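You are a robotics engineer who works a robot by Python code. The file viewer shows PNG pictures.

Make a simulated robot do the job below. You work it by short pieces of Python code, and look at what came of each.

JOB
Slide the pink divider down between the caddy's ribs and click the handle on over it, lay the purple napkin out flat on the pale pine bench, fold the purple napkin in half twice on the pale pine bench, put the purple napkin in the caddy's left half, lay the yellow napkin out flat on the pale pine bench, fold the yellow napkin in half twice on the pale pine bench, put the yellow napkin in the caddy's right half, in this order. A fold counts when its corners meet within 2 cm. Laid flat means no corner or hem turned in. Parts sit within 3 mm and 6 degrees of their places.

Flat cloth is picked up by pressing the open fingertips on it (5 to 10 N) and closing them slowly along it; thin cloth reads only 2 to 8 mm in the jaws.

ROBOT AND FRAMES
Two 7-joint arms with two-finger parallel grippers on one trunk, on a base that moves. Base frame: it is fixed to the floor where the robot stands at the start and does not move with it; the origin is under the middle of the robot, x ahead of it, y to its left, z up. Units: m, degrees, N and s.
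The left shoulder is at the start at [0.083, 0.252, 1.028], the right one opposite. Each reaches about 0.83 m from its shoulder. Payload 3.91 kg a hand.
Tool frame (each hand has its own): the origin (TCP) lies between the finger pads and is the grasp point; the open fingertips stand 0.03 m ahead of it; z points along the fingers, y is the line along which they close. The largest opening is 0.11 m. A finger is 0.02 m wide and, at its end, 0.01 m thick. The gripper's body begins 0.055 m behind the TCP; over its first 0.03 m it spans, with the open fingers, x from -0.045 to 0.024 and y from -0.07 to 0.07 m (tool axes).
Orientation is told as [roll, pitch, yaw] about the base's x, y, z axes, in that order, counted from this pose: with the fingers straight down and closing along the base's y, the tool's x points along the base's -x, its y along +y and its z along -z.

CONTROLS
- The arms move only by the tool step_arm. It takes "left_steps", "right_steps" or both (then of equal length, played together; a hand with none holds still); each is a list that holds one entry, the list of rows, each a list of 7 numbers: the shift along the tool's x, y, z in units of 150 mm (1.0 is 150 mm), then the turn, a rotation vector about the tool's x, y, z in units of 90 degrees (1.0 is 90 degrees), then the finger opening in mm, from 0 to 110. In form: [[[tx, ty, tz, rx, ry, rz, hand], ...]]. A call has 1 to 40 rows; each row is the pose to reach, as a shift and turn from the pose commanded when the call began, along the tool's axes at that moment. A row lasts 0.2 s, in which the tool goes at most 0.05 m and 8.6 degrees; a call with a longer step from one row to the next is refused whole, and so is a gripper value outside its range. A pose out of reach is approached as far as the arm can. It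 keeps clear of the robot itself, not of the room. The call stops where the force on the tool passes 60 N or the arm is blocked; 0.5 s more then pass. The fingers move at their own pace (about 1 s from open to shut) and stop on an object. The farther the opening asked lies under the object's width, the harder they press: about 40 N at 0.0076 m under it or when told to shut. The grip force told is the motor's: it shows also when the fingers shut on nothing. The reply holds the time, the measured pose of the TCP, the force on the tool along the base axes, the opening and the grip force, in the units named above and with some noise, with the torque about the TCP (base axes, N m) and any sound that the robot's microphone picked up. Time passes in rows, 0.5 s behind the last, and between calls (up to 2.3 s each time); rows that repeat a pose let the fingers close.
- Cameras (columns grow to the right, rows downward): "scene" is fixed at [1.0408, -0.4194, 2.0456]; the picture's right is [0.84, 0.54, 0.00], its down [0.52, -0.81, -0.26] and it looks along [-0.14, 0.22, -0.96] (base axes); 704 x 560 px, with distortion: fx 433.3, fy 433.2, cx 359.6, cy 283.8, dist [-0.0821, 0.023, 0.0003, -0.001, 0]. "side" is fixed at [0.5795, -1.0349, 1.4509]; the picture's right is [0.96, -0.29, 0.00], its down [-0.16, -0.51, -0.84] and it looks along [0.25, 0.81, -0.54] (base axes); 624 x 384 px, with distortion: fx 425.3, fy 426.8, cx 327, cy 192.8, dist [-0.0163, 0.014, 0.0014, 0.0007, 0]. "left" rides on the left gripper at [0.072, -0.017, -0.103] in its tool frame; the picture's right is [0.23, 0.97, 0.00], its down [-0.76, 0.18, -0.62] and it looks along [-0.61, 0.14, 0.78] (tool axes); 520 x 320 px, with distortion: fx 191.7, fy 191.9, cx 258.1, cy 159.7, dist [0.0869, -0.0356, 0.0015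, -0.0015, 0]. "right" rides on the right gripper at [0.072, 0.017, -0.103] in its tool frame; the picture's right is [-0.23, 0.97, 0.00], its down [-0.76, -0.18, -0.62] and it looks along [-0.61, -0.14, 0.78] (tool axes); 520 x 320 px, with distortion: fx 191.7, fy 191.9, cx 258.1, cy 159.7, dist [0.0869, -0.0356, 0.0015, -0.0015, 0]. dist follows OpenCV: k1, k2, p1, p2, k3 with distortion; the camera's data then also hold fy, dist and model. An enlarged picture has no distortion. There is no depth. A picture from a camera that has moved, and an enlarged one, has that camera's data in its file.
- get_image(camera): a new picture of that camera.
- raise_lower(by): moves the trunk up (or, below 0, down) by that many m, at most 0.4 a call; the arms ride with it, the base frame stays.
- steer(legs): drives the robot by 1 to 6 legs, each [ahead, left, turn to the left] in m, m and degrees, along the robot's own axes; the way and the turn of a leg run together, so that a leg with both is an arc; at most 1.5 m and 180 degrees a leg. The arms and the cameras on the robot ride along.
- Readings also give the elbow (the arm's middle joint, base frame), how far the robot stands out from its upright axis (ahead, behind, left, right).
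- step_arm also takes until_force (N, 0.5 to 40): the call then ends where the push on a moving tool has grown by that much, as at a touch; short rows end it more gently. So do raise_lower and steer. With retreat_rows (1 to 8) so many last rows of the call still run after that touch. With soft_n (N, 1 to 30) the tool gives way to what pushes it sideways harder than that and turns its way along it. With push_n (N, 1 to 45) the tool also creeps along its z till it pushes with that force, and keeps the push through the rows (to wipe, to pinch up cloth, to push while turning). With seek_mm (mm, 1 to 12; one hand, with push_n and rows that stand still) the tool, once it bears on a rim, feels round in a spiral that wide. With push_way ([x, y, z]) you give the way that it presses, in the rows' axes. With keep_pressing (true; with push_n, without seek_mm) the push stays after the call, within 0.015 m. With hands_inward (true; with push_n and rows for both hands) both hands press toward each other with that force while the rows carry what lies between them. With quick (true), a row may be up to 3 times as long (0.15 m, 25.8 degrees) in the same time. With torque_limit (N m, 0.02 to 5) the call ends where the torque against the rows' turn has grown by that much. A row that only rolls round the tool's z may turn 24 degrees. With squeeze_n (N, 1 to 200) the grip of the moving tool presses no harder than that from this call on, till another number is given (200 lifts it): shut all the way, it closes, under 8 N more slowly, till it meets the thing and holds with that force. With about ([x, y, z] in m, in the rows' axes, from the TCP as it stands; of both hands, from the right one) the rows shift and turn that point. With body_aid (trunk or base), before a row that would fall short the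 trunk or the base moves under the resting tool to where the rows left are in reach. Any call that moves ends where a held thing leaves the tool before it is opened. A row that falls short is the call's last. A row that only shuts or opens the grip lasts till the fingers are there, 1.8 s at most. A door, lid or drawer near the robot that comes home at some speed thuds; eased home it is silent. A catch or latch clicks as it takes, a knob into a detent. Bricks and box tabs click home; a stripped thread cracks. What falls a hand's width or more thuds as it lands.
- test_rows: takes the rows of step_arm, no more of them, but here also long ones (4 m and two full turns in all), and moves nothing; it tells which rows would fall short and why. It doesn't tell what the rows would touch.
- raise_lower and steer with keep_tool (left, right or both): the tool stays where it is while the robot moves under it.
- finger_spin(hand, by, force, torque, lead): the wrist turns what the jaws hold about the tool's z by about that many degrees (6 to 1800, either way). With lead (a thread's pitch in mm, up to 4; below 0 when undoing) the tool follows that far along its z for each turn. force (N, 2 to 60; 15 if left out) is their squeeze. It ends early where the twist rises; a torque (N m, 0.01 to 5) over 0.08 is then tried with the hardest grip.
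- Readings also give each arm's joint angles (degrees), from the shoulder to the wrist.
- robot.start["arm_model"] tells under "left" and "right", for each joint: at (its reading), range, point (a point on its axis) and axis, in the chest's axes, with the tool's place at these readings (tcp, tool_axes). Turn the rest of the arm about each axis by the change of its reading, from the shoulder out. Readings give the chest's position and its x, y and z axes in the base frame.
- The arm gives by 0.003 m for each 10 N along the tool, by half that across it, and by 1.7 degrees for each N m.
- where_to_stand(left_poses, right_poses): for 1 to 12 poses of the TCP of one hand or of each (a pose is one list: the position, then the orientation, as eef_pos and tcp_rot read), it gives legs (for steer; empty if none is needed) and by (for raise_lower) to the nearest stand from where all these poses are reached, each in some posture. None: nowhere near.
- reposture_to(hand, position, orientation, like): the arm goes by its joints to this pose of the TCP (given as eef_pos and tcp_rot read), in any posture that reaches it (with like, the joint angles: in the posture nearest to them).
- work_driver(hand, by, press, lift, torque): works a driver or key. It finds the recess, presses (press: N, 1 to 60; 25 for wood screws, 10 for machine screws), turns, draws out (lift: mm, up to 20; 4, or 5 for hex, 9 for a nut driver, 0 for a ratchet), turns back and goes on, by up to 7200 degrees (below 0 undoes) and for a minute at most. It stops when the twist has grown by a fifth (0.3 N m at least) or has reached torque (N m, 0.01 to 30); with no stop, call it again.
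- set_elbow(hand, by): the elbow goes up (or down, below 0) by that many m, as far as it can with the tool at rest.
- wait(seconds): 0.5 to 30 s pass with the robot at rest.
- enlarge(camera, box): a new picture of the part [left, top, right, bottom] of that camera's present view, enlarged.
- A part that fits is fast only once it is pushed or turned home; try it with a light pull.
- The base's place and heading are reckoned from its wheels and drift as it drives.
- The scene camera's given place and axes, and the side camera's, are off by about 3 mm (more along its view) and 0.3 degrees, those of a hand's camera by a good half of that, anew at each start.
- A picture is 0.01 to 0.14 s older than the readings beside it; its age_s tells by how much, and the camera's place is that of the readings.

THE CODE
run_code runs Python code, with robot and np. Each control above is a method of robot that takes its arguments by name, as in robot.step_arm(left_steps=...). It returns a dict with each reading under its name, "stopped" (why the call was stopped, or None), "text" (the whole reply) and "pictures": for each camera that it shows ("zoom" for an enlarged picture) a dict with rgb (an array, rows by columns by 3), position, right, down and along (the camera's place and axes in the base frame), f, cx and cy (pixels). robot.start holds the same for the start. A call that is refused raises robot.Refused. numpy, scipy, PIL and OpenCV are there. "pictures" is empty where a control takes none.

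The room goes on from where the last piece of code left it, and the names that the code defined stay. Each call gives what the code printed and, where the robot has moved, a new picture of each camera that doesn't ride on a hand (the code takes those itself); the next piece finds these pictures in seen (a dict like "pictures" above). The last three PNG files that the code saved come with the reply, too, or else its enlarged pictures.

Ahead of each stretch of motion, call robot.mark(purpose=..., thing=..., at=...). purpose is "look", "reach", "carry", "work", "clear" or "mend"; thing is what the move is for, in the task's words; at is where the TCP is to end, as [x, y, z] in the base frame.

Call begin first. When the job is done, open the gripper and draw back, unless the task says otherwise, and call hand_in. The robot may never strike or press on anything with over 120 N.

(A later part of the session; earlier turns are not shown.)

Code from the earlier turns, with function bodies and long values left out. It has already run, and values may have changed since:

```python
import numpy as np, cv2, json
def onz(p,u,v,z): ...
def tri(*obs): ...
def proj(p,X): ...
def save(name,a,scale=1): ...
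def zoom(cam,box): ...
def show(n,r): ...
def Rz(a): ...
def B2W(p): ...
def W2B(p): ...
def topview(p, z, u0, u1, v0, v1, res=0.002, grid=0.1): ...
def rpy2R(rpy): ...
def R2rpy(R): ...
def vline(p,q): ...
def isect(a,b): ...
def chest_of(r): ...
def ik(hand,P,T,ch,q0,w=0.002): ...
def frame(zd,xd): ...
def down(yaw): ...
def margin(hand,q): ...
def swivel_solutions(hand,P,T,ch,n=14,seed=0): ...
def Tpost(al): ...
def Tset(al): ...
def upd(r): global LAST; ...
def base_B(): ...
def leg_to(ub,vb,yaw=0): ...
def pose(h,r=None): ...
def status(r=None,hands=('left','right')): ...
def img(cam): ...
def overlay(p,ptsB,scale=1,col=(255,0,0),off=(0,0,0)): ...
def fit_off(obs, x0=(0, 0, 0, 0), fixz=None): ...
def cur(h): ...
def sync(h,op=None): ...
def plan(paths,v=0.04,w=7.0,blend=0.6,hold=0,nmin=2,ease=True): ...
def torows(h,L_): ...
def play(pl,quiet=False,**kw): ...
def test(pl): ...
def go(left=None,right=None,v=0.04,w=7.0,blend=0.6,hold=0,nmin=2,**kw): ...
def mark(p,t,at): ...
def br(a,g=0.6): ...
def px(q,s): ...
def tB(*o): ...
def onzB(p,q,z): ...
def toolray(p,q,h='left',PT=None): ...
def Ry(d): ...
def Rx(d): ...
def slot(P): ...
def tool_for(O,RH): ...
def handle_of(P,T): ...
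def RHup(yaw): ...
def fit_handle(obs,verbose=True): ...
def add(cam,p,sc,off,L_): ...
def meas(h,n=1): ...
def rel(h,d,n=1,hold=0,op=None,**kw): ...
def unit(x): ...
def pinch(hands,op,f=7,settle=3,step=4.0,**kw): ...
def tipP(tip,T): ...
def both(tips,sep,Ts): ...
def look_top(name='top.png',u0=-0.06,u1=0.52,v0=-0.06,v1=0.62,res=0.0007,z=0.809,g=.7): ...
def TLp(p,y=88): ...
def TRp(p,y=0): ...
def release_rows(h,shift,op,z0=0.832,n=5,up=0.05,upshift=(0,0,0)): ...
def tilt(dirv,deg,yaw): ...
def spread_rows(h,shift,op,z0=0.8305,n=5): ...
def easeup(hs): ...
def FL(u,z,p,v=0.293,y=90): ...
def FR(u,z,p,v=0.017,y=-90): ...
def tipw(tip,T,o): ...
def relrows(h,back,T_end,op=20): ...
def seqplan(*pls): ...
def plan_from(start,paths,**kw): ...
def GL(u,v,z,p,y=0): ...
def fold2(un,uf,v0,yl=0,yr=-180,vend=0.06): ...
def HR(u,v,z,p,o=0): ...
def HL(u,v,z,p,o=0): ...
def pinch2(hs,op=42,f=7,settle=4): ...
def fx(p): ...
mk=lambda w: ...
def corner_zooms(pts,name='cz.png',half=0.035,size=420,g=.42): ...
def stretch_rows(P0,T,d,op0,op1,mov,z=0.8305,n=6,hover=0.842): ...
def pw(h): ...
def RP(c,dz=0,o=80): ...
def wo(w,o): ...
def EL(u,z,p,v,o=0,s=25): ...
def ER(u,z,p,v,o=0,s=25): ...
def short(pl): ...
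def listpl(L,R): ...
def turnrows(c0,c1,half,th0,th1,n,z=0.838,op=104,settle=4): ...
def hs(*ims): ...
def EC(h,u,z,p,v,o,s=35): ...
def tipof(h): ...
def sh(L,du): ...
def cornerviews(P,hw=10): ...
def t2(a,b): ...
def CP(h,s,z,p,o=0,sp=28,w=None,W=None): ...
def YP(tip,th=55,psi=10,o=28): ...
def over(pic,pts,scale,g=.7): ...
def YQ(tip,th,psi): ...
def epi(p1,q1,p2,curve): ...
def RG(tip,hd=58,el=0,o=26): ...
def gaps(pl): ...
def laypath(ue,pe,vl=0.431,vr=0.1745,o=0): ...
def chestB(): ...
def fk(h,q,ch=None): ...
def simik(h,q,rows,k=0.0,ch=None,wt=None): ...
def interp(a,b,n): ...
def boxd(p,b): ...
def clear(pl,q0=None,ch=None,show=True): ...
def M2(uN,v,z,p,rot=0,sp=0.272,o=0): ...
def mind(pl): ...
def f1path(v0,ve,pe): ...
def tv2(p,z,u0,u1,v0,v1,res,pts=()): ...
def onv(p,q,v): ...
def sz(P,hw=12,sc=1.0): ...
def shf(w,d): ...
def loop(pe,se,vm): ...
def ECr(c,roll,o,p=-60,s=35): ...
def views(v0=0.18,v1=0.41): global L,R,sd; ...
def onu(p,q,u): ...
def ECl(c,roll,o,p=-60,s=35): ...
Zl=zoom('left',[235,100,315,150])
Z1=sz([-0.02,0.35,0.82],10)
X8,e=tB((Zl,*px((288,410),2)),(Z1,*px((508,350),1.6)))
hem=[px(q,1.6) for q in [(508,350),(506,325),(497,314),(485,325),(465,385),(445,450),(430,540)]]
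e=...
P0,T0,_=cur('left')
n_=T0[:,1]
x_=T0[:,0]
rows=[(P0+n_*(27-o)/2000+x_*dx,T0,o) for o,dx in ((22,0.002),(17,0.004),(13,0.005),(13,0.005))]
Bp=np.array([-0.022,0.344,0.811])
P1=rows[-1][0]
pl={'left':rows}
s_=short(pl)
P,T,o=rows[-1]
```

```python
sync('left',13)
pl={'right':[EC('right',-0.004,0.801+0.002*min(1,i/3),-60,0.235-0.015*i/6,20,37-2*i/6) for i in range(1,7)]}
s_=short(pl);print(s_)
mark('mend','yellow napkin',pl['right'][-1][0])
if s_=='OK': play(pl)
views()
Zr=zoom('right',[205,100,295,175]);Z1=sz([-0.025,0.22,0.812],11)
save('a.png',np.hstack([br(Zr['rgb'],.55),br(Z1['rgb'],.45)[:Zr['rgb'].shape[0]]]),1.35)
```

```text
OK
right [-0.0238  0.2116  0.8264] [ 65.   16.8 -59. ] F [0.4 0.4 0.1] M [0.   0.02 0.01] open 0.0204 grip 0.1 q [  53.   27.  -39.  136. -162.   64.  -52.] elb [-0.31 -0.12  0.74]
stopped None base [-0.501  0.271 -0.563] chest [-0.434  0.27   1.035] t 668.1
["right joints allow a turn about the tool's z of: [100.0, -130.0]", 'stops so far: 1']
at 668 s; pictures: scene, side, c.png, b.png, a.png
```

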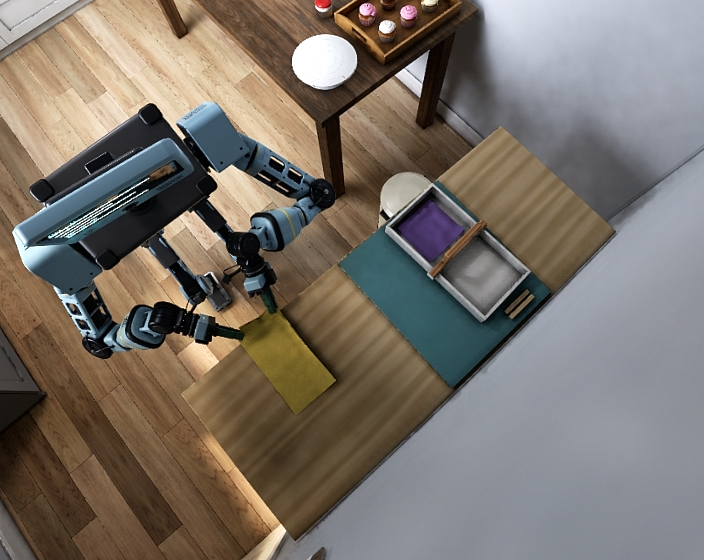

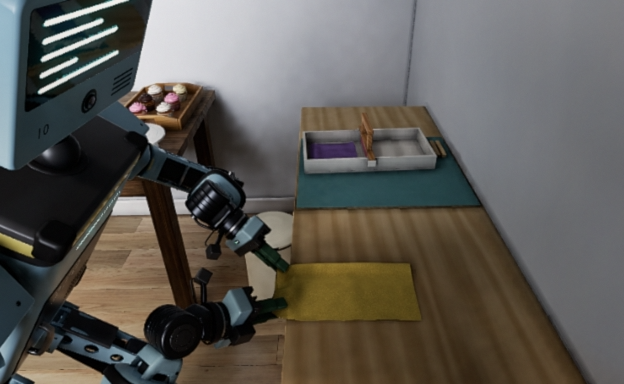

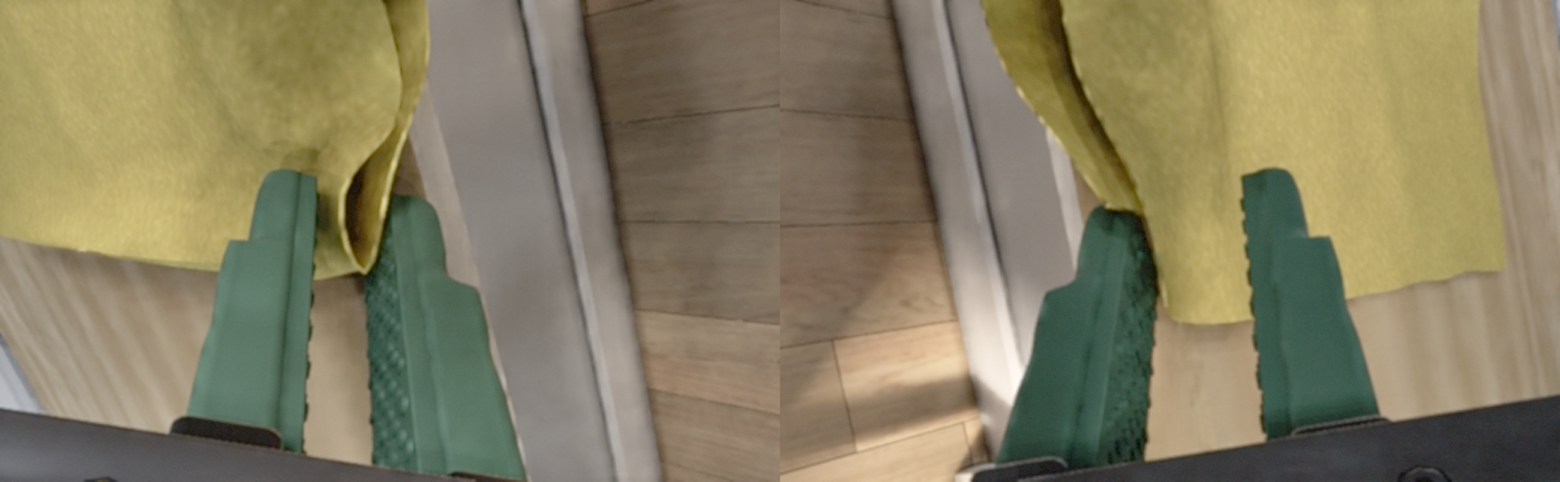

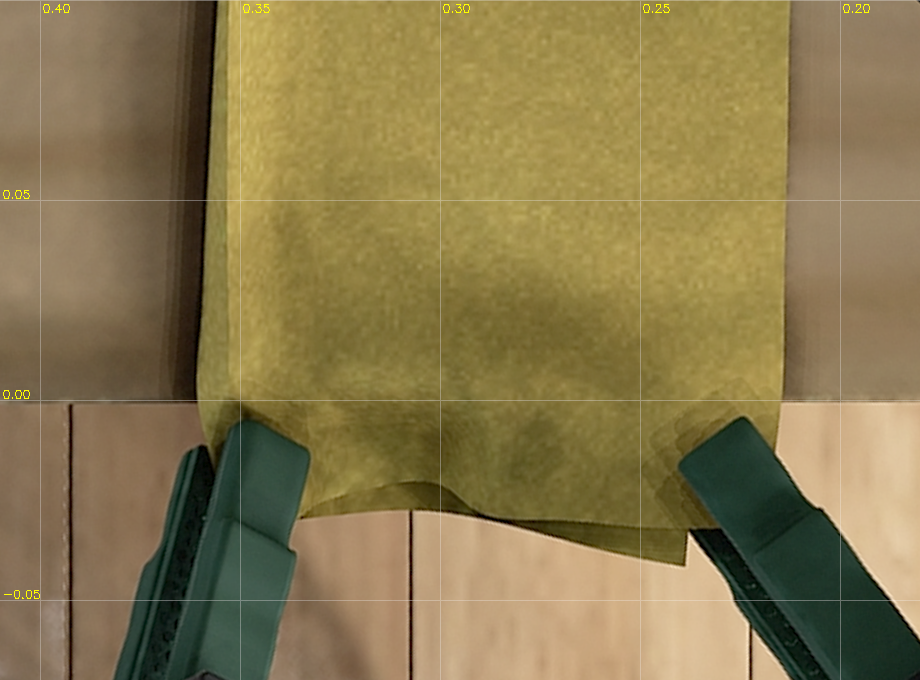

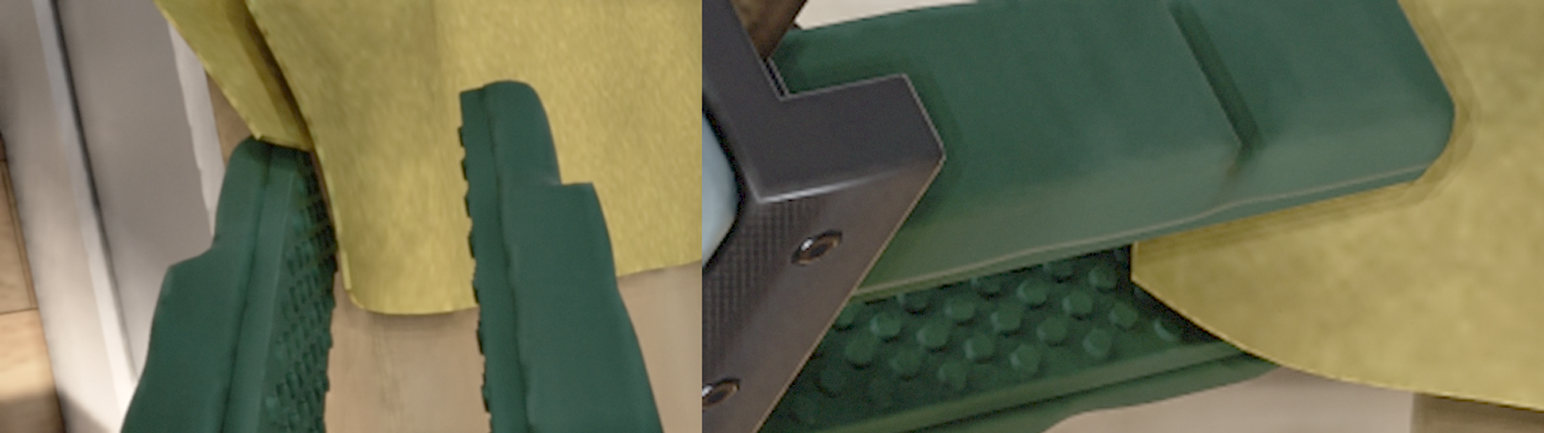

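```python
P,T,o=cur('left');cl=P+T@np.array([-0.01,o/2000,0.03]);print(cl)
seqL=[(-0.003,0.355,0.801,24,33),(-0.004,0.353,0.793,38,28),(-0.005,0.345,0.784,50,23),(-0.005,0.330,0.778,58,18),(-0.005,0.312,0.775,62,15),(-0.005,0.297,0.776,62,14),(-0.005,0.290,0.782,54,14),(-0.005,0.288,0.790,44,14),(-0.004,0.288,0.797,34,14),(-0.003,0.288,0.802,26,14),(-0.003,0.288,0.803,20,14),(-0.003,0.288,0.803,20,14)]
rowsL=[ECl([u,v,z],r,o) for u,v,z,o,r in seqL]
rowsR=[cur('right')]*9+[EC('right',-0.004,0.803,-60,v,20) for v in (0.218,0.215,0.213)]
pl={'left':rowsL,'right':rowsR}
s_=short(pl);print(s_,mind(pl).min());clear(pl)
p2={'left':rowsL+[rowsL[-1]]*4,'right':rowsR+[EC('right',-0.005,0.818,-60,v,0) for v in (0.22,0.228,0.235,0.238)]}
print(short(p2),mind(p2).min())
p2={'left':rowsL+[rowsL[-1]]*4,'right':rowsR+[EC('right',-0.005,0.79,-60,v,40,39) for v in (0.22,0.228,0.238,0.245)]}
print(short(p2),mind(p2).min())
```

```text
[-0.0038  0.3534  0.8042]
left hand: row 6 (row 6: joint 5 at its end ; short by 0.006 m and 1.0 degrees 0.059
left min clear 0.117 ('bench', 5) end q [ 109.   35.  -94.  134. -164.   71.   -7.] elb [-0.13  0.69  0.94] maxerr 0.0013
right min clear 0.131 ('bench', 1) end q [  53.   28.  -38.  136. -160.   63.  -52.] elb [-0.31 -0.12  0.74] maxerr 0.0000
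left hand: row 6 (row 6: joint 5 at its end ; short by 0.006 m and 1.0 degrees 0.045
left hand: row 6 (row 6: joint 5 at its end ; short by 0.006 m and 1.0 degrees 0.048
at 668 s; pictures: scene, side
```

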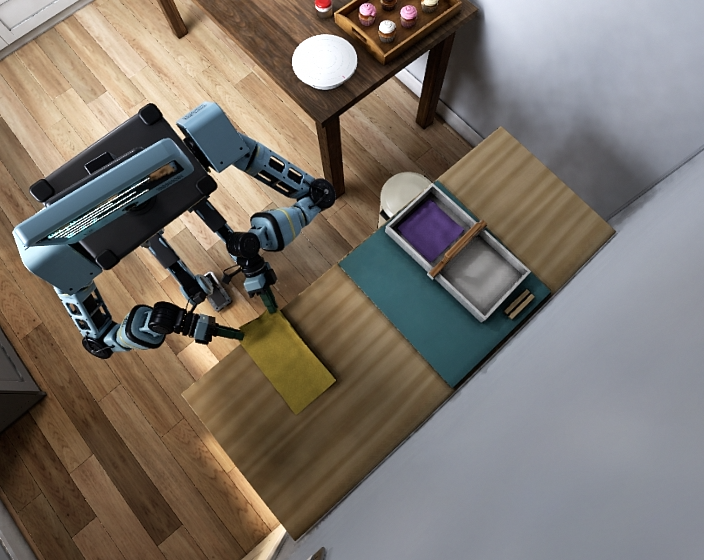

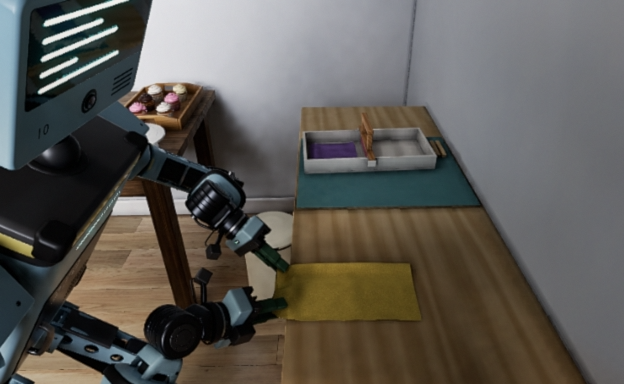

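```python
def mkL(se,re,vE):
    out=[];N=len(seqL)
    for i,(u,v,z,o,r) in enumerate(seqL):
        f=min(1,(i+1)/6);out.append(ECl([u,vE+(v-0.288)*(0.355-vE)/(0.355-0.288),z],35+(re-35)*f,o,s=35+(se-35)*f))
    return out
for se,re,vE in ((48,5,0.285),(48,12,0.285),(52,8,0.282),(45,0,0.285)):
    rowsL=mkL(se,re,vE)
    p2={'left':rowsL+[rowsL[-1]]*8,'right':rowsR+[EC('right',-0.005,0.818,-60,v,0) for v in (0.22,0.228,0.235,0.238)]+[EC('right',-0.005,0.79,-60,v,40,39) for v in (0.238,0.228,0.238,0.245)]}
    print(se,re,vE,short(p2),mind(p2).min());clear({'left':rowsL})
    P,T,o=rowsL[-1];print('body',np.round([P+T@np.array([x,y,-0.055]) for x in (-.045,) for y in (-.07,.07)],3))
```

```text
48 5 0.285 OK 0.065
left min clear 0.096 ('bench', 5) end q [  62.   33.  -46.  131. -150.   54.  -52.] elb [-0.26  0.68  0.78] maxerr 0.0000
body [[ 0.01   0.364  0.895]
 [-0.06   0.374  0.774]]
48 12 0.285 OK 0.062
left min clear 0.099 ('bench', 5) end q [  66.   31.  -48.  132. -150.   63.  -53.] elb [-0.24  0.67  0.78] maxerr 0.0000
body [[ 0.01   0.352  0.904]
 [-0.06   0.377  0.785]]
52 8 0.282 OK 0.063
left min clear 0.089 ('bench', 5) end q [  64.   34.  -46.  130. -144.   53.  -56.] elb [-0.25  0.69  0.78] maxerr 0.0000
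body [[ 0.016  0.358  0.896]
 [-0.054  0.375  0.776]]
45 0 0.285 OK 0.065
left min clear 0.098 ('bench', 5) end q [  59.   33.  -45.  132. -154.   51.  -48.] elb [-0.27  0.68  0.77] maxerr 0.0000
body [[ 0.006  0.37   0.89 ]
 [-0.064  0.37   0.769]]
at 668 s; pictures: scene, side
```

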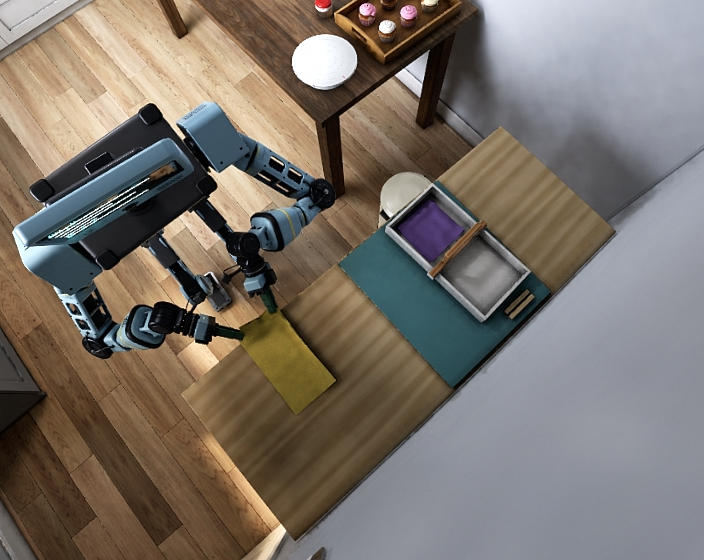

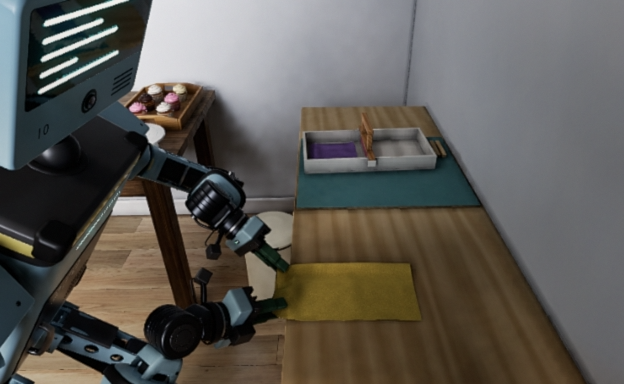

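```python
rowsL=mkL(45,2,0.285)
pl={'left':rowsL,'right':rowsR}
mark('mend','yellow napkin',rowsL[-1][0])
play(pl)
views()
```

```text
left [-0.022   0.299   0.8264] [-66.3  19.4  49.5] F [ 0.6 -0.2 -0.1] M [-0.01 -0.01  0.  ] open 0.0202 grip 0.1 q [  60.   32.  -46.  132. -154.   54.  -49.] elb [-0.26  0.68  0.77]
right [-0.026   0.2055  0.8256] [ 65.   16.9 -59. ] F [ 0.1 -0.2 -0.5] M [0.   0.03 0.01] open 0.0204 grip 0.0 q [  52.   28.  -38.  136. -161.   63.  -52.] elb [-0.31 -0.12  0.74]
stopped None base [-0.501  0.271 -0.563] chest [-0.434  0.27   1.035] t 670.8
["left joints allow a turn about the tool's z of: [150.0, -130.0]", "right joints allow a turn about the tool's z of: [100.0, -130.0]", 'stops so far: 1']
at 671 s; pictures: scene, side, c.png, b.png, a.png
```

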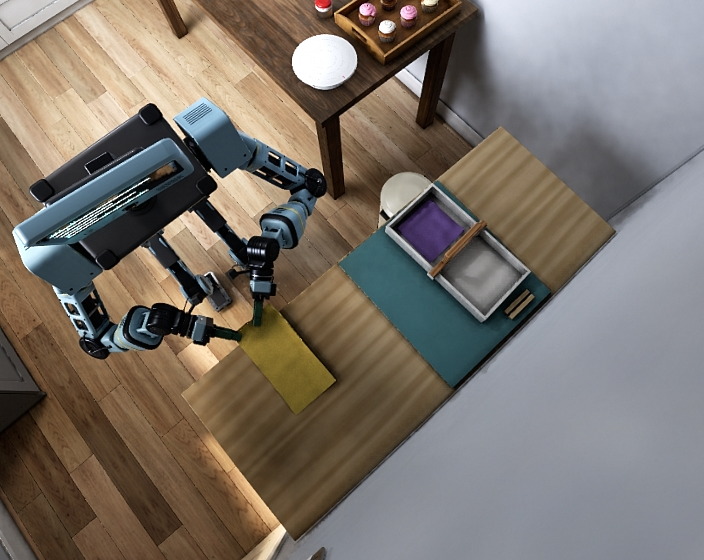

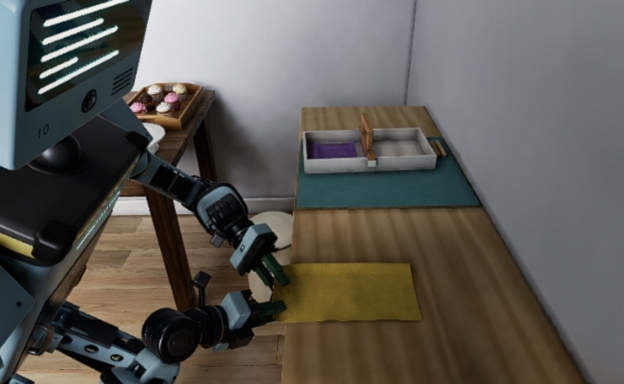

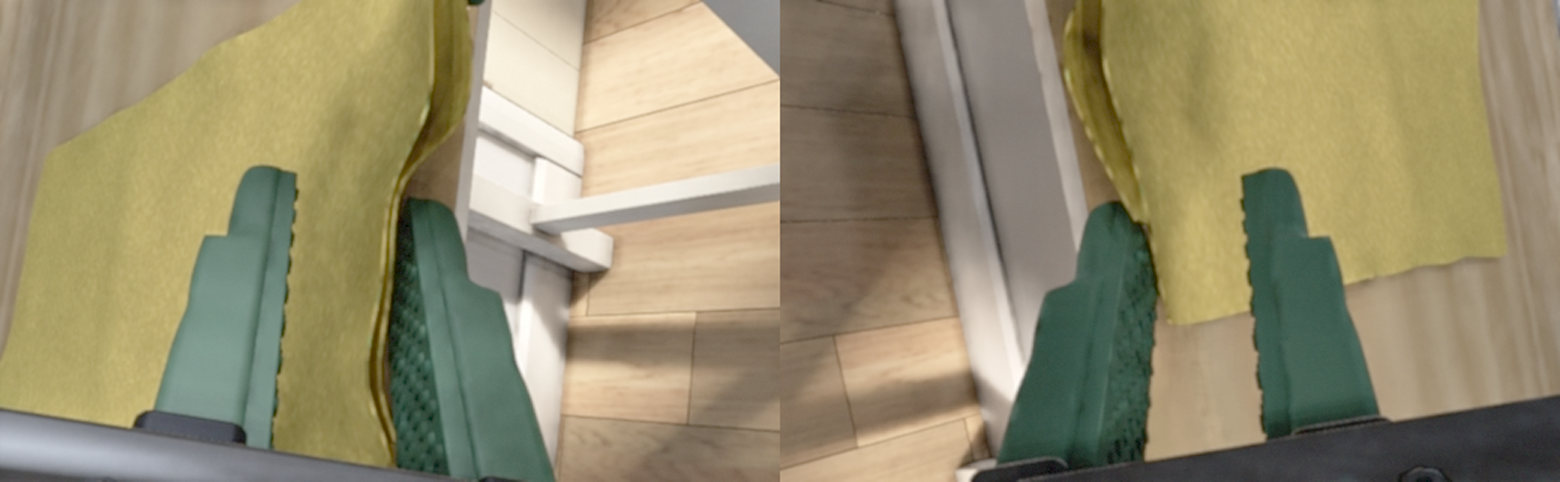

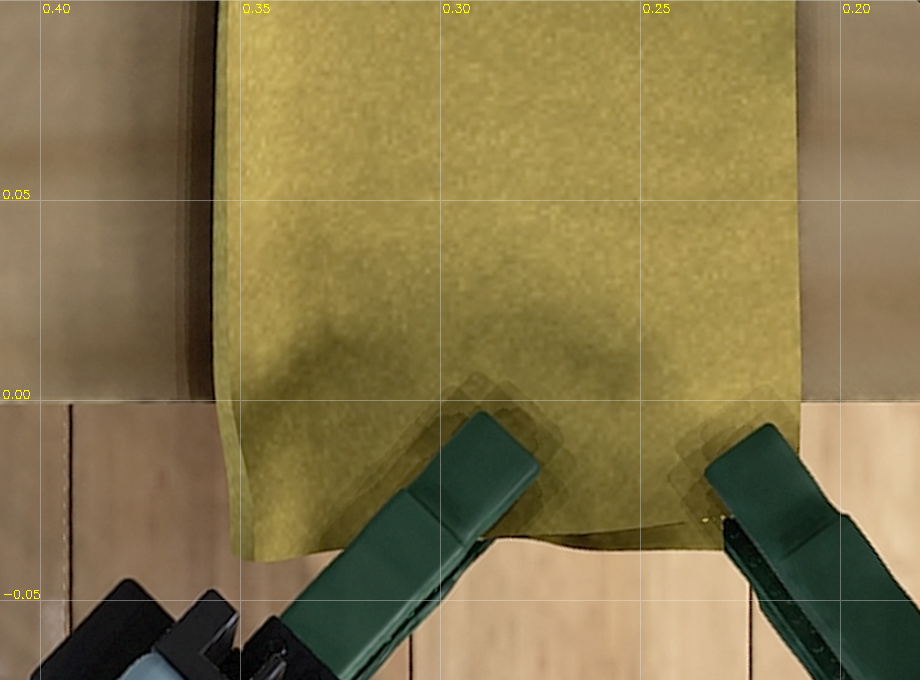

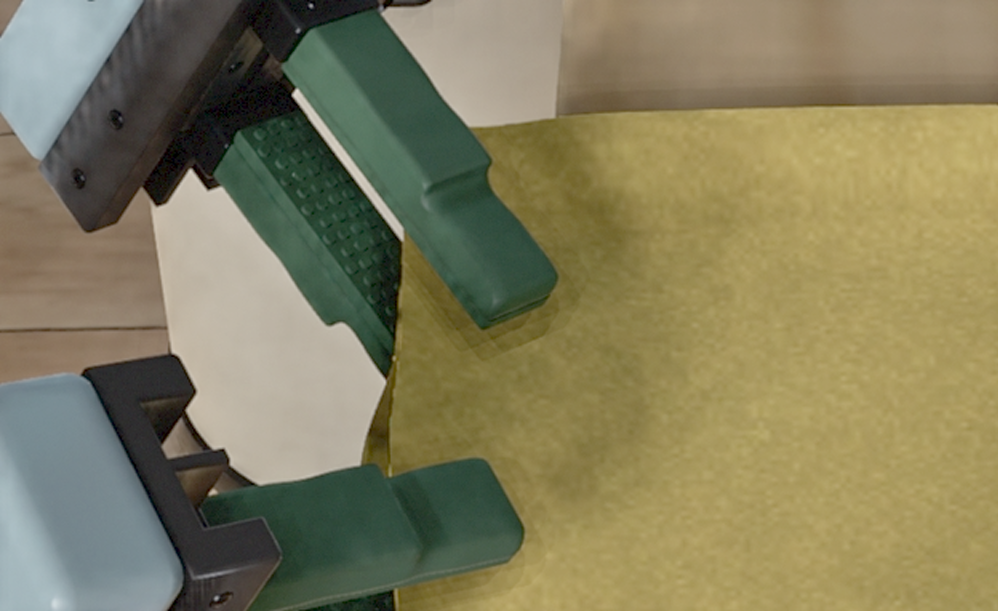

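```python
pl={'right':[EC('right',-0.004,0.803,-60,v,20) for v in (0.210,0.207,0.204)]}
mark('mend','yellow napkin',pl['right'][-1][0])
play(pl)
views()
Zr=zoom('right',[205,90,295,165]);Zl=zoom('left',[240,0,340,83])
save('a.png',hs(Zr['rgb'],Zl['rgb']),1.45)
```

```text
right [-0.0263  0.1955  0.8265] [ 64.9  16.8 -59. ] F [ 0.8 -0.1  0.2] M [0.03 0.02 0.01] open 0.0204 grip 0.1 q [  52.   30.  -37.  136. -159.   62.  -52.] elb [-0.31 -0.13  0.75]
stopped None base [-0.501  0.271 -0.563] chest [-0.434  0.27   1.035] t 671.9
["right joints allow a turn about the tool's z of: [110.0, -140.0]", 'stops so far: 1']
at 672 s; pictures: scene, side, c.png, b.png, a.png
```

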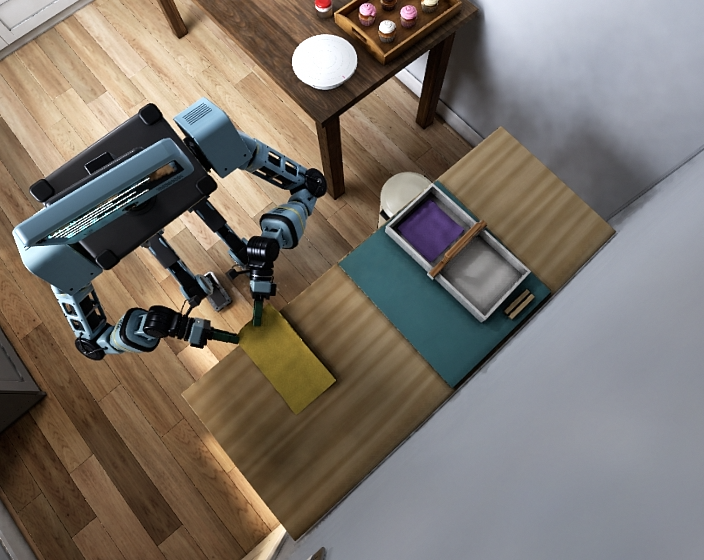

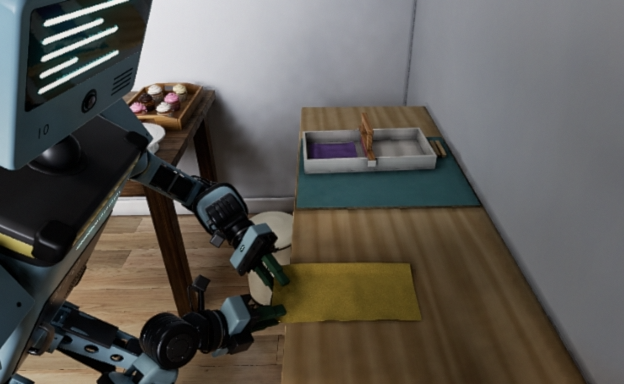

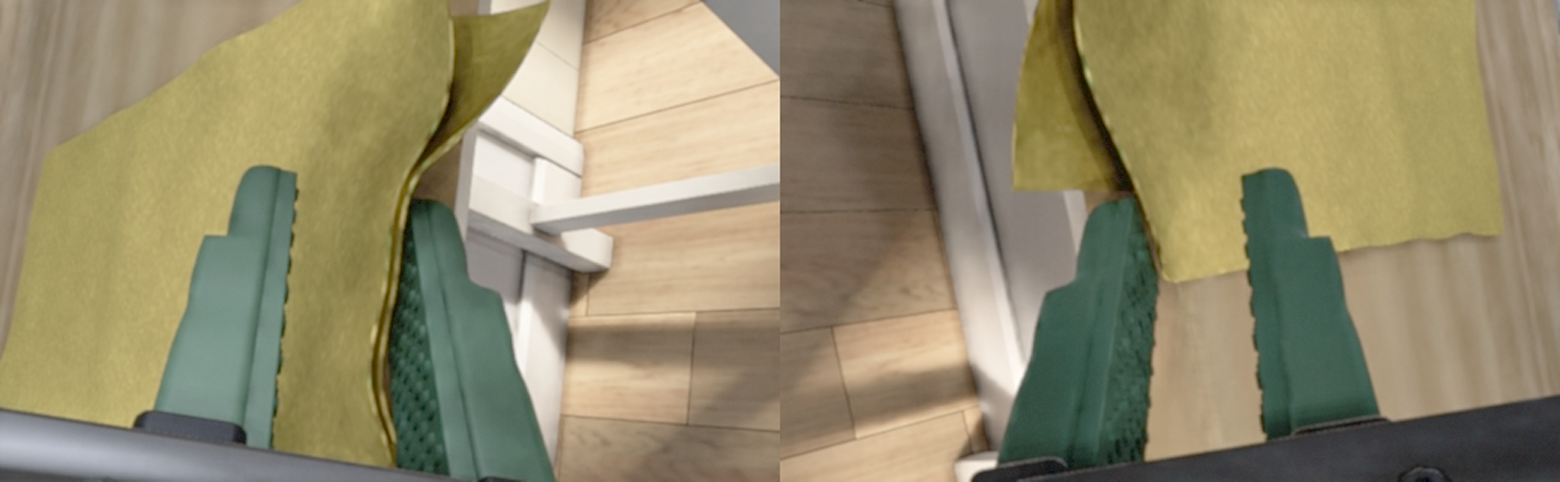

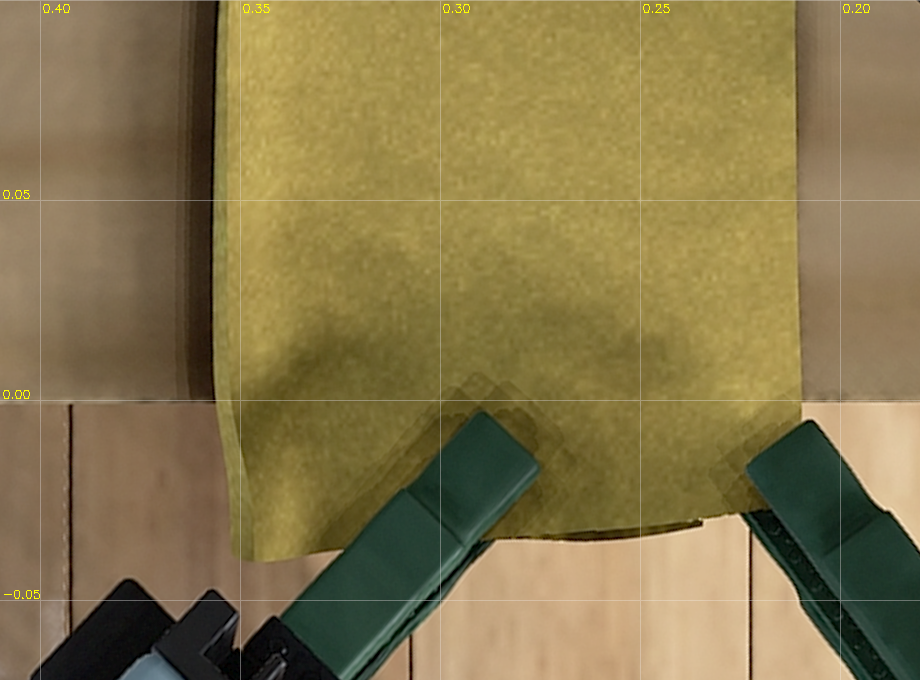

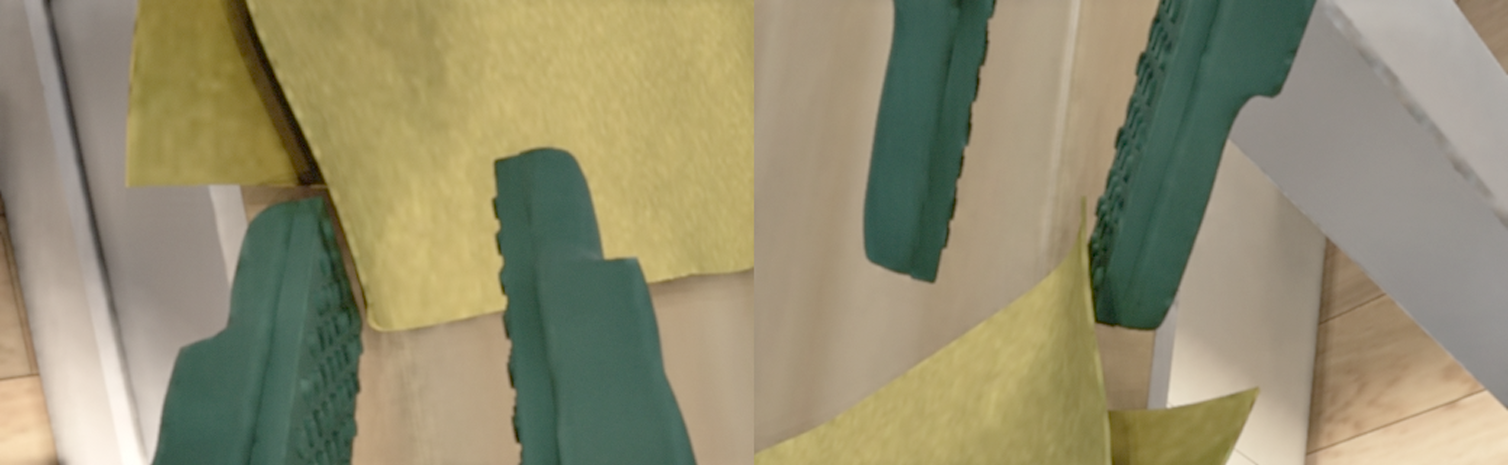

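```python
rowsR=[EC('right',-0.004,0.803,-60,0.205,14),EC('right',-0.004,0.804,-60,0.206,7),EC('right',-0.004,0.805,-60,0.206,0),EC('right',-0.004,0.805,-60,0.206,0)]+[EC('right',-0.004-0.0005*i,0.805+0.002*i,-60,0.206+0.001*i,0) for i in range(1,7)]
rowsL=[cur('left')]*3+[ECl([-0.003,v,0.802],2,o,s=45) for v,o in ((0.282,20),(0.278,20),(0.274,20),(0.270,16),(0.267,16),(0.265,12),(0.264,12))]
pl={'left':rowsL,'right':rowsR}
p2={'left':rowsL+[rowsL[-1]]*3,'right':rowsR+[EC('right',-0.007,0.818,-60,v,0) for v in (0.218,0.224,0.228)]}
print(short(p2),mind(p2).min())
s_=short(pl);print(s_)
mark('mend','yellow napkin',rowsL[-1][0])
if s_=='OK': play(pl)
def v2():
    views()
    global Zr,Zl
    Zr=zoom('right',[195,70,305,165]);Zl=zoom('left',[215,40,325,135])
    save('c.png',hs(Zl['rgb'],Zr['rgb']),1.5)
    save('a.png',br(sz([-0.02,0.235,0.81],18)['rgb'],.5),1.6)
v2()
```

```text
OK 0.06
OK
left [-0.0254  0.2781  0.8231] [-66.3  19.5  49.5] F [ 0.5 -0.5 -0.7] M [ 0.02  0.03 -0.02] open 0.0121 grip 0.0 q [  60.   29.  -48.  131. -157.   55.  -48.] elb [-0.27  0.66  0.76]
right [-0.0339  0.2048  0.83  ] [ 65.   16.8 -59. ] F [-0.8 -0.1 -0.7] M [-0.03 -0.02  0.  ] open 0.0016 grip 36.9 q [  52.   28.  -38.  138. -161.   64.  -51.] elb [-0.31 -0.12  0.74]
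stopped None base [-0.501  0.271 -0.563] chest [-0.434  0.27   1.035] t 674.3
["left joints allow a turn about the tool's z of: [140.0, -120.0]", "right joints allow a turn about the tool's z of: [100.0, -130.0]", 'stops so far: 1']
at 674 s; pictures: scene, side, b.png, c.png, a.png
```

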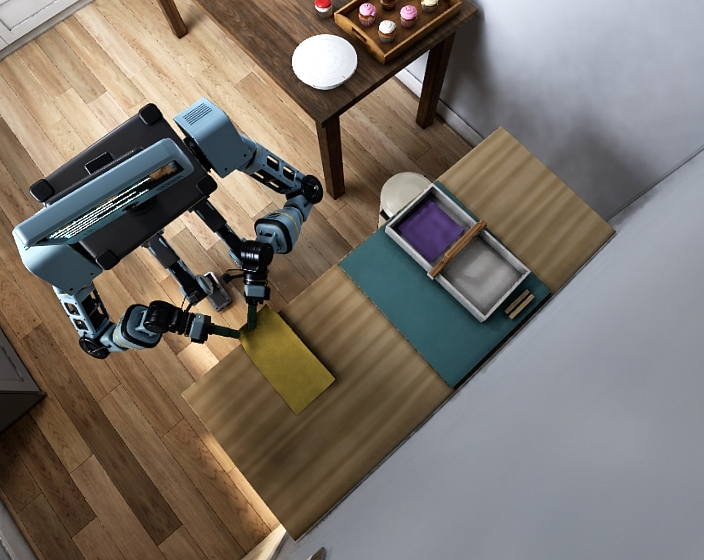

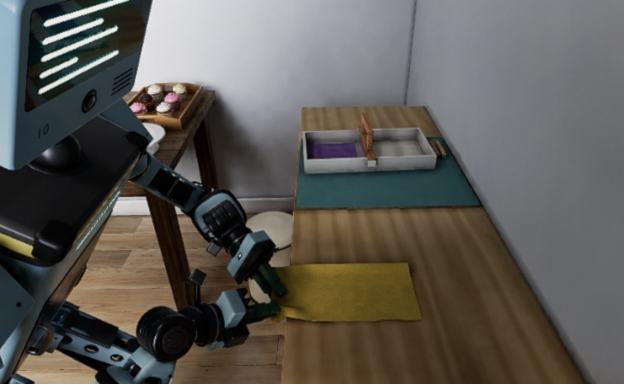

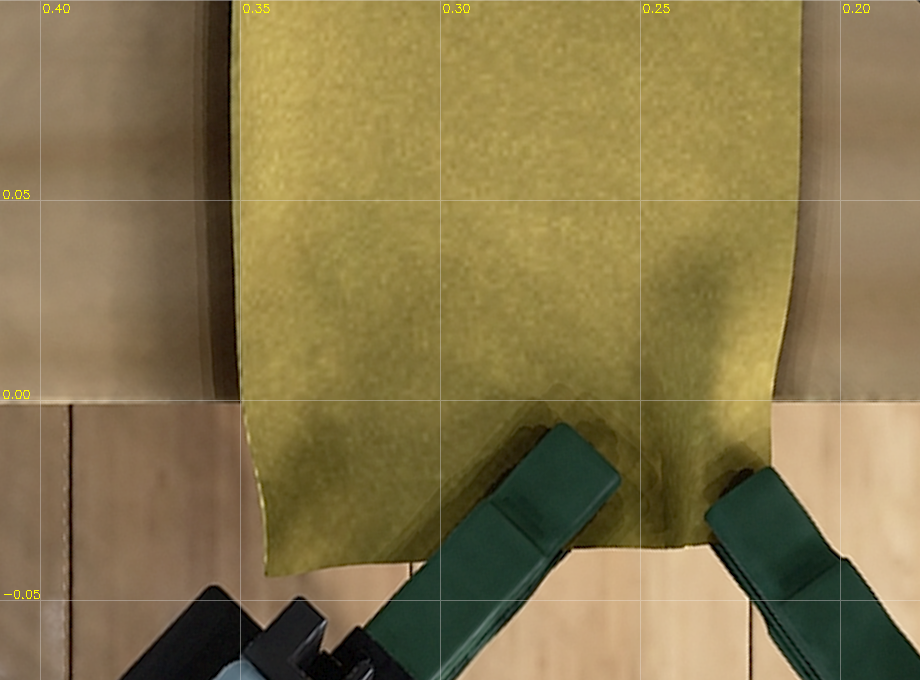

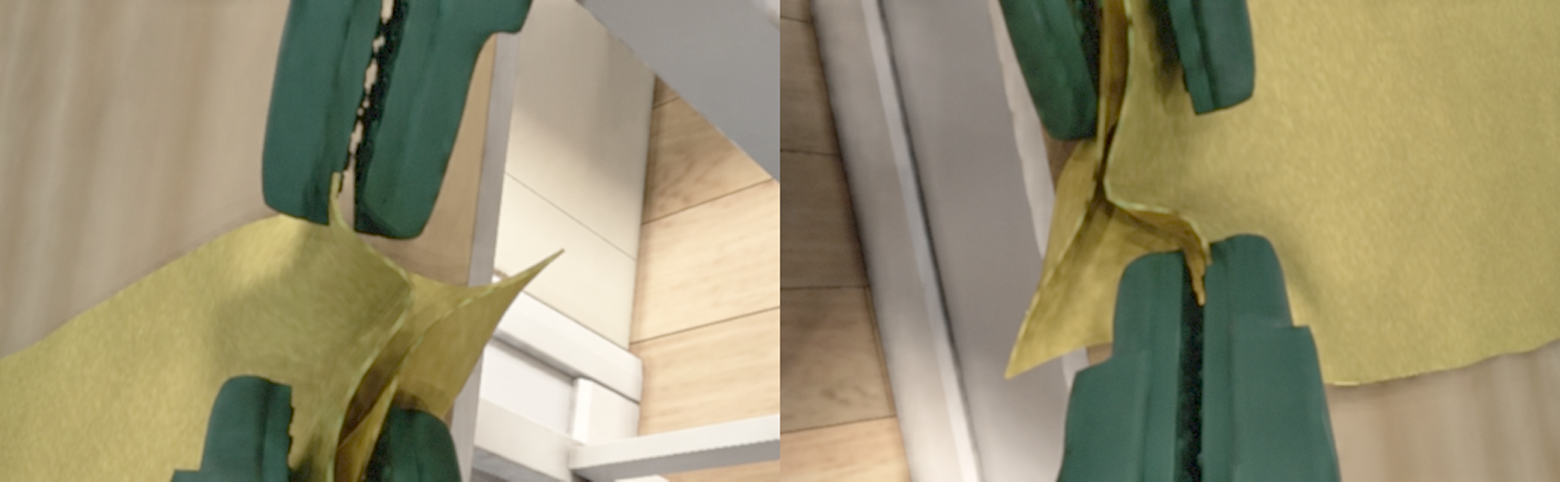

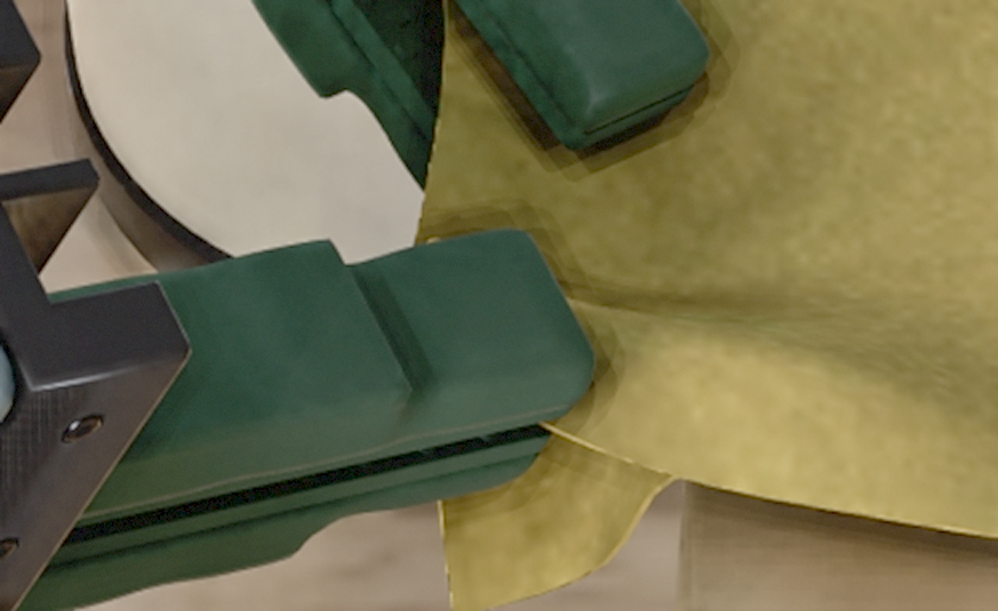

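```python
def qL(q): return px(q,1.5)
def qR(q): return px((q[0]-780,q[1]),1.5)
B_,e=tB((Zl,*qL((564,251))),(Zr,*qR((1005,378))));print('B',B_,e)
Zs1=sz([-0.02,0.22,0.80],16);save('a.png',br(Zs1['rgb'],.5),1.6)
topL=[qL(q) for q in [(336,175),(340,215),(365,245),(395,268),(412,288),(402,318),(372,358),(348,400),(338,440),(333,480)]]
topR=[(1203,303),(1203,262),(1195,228),(1172,211),(1135,205),(1112,197),(1107,175),(1118,130),(1127,80),(1130,20)]
pts=[]
for q in topR:
    X,e,_=epi(Zr,qR(q),Zl,topL);pts.append(X);print('top',q,X,e)
lowL=[qL(q) for q in [(564,251),(530,268),(497,286),(465,300),(435,322),(412,348),(392,382),(365,418),(345,450),(338,480)]]
for q in [(1005,378),(1025,322),(1050,275),(1075,232),(1098,195),(1104,150),(1100,100),(1100,40)]:
    X,e,_=epi(Zr,qR(q),Zl,lowL);print('low',q,X,e)
P,T=pose('right');print('right inner corner',P+T@np.array([0.01,0,0.028]),'outer',P+T@np.array([-0.01,0,0.028]))
P,T=pose('left');print('left lower inner',P+T@np.array([0.01,0.006,0.028]))
```

```text
B [-0.0201  0.2168  0.7771] [0.4, 0.4]
top (1203, 303) [-0.0041  0.2221  0.8094] 0.0
top (1203, 262) [-0.0129  0.227   0.8176] 0.0
top (1195, 228) [-0.0188  0.2309  0.8217] 0.0
top (1172, 211) [-0.021   0.2338  0.8198] 0.0
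top (1135, 205) [-0.0226  0.2361  0.8146] 0.0
top (1112, 197) [-0.0238  0.238   0.8122] 0.4
top (1107, 175) [-0.0275  0.24    0.8154] 0.5
top (1118, 130) [-0.0337  0.243   0.8235] 0.0
top (1127, 80) [-0.0396  0.2459  0.8313] 0.0
top (1130, 20) [-0.0457  0.2493  0.8383] 0.0
low (1005, 378) [-0.0201  0.2168  0.7771] 0.4
low (1025, 322) [-0.0234  0.2245  0.7878] 0.0
low (1050, 275) [-0.023   0.2305  0.795 ] 0.0
low (1075, 232) [-0.0224  0.2355  0.8016] 0.0
low (1098, 195) [-0.0193  0.2405  0.8049] 0.0
low (1104, 150) [-0.0211  0.2459  0.8095] 0.0
low (1100, 100) [-0.0265  0.2507  0.8153] 0.0
low (1100, 40) [-0.0304  0.2564  0.8207] 0.0
right inner corner [-0.0189  0.229   0.8216] outer [-0.009   0.2126  0.8158]
left lower inner [-0.0175  0.2516  0.8107]
at 674 s; pictures: a.png
```

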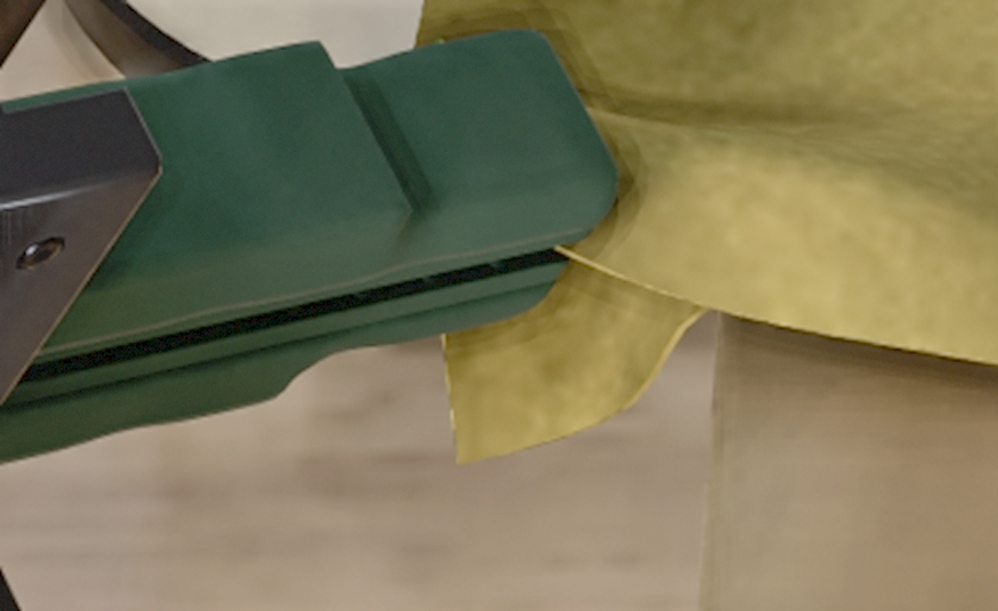

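```python
for u in (-0.026,-0.030):
    tp=np.array([onu(Zr,qR(q),u) for q in topR]);print(u,np.round(tp[:,1:],4).tolist())
    tl=np.array([onu(Zl,q,u) for q in topL]);print(' L',np.round(tl[:,1:],4).tolist())
lowR=[(1005,378),(1025,322),(1050,275),(1075,232),(1098,195),(1104,150),(1100,100)]
for us in (np.linspace(-0.020,-0.029,5).tolist()+[-0.03]*2,):
    lp_=np.array([onu(Zr,qR(q),u) for q,u in zip(lowR,us)]);print(np.round(lp_,4),np.cumsum(np.linalg.norm(np.diff(lp_,axis=0),axis=1)))
print('B side',tB((Zs1,*px((457,463),1.6)),(Zr,*qR((1005,378)))))
print('A side hem enters jaws',onv(Zs1,px((555,247),1.6),0.2115))
print('low hem at bench edge',onzB(Zs1,px((700,312),1.6),0.803))
look_top(name='b.png',u0=-0.07,u1=0.30,v0=0.17,v1=0.39,res=0.0004)
```

```text
-0.026 [[0.2193, 0.8259], [0.2246, 0.8272], [0.2293, 0.827], [0.2326, 0.8237], [0.2352, 0.8174], [0.2374, 0.8135], [0.2406, 0.8134], [0.2459, 0.817], [0.2517, 0.8204], [0.259, 0.8229]]
 L [[0.2302, 0.8298], [0.2349, 0.8283], [0.237, 0.8237], [0.2379, 0.8181], [0.2394, 0.8147], [0.244, 0.8158], [0.2511, 0.82], [0.2577, 0.823], [0.2632, 0.8237], [0.2684, 0.8236]]
-0.03 [[0.2188, 0.8289], [0.2239, 0.8301], [0.2285, 0.8299], [0.2316, 0.8268], [0.2341, 0.8207], [0.2362, 0.817], [0.2393, 0.8169], [0.2444, 0.8204], [0.25, 0.8236], [0.2571, 0.826]]
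 L [[0.233, 0.8327], [0.2375, 0.8312], [0.2395, 0.8268], [0.2404, 0.8215], [0.2418, 0.8182], [0.2462, 0.8192], [0.253, 0.8232], [0.2593, 0.8261], [0.2646, 0.8268], [0.2696, 0.8268]]
[[-0.02    0.2169  0.7764]
 [-0.0222  0.2247  0.7865]
 [-0.0245  0.2301  0.7966]
 [-0.0267  0.2344  0.8058]
 [-0.029   0.2375  0.8136]
 [-0.03    0.2427  0.8172]
 [-0.03    0.2492  0.8183]] [0.013  0.0246 0.035  0.0437 0.0501 0.0567]
B side (array([-0.0263,  0.2159,  0.783 ]), [0.5, 0.5])
A side hem enters jaws [-0.0139  0.2115  0.8192]
low hem at bench edge [-0.0006  0.2172  0.803 ]
at 674 s; pictures: b.png
```

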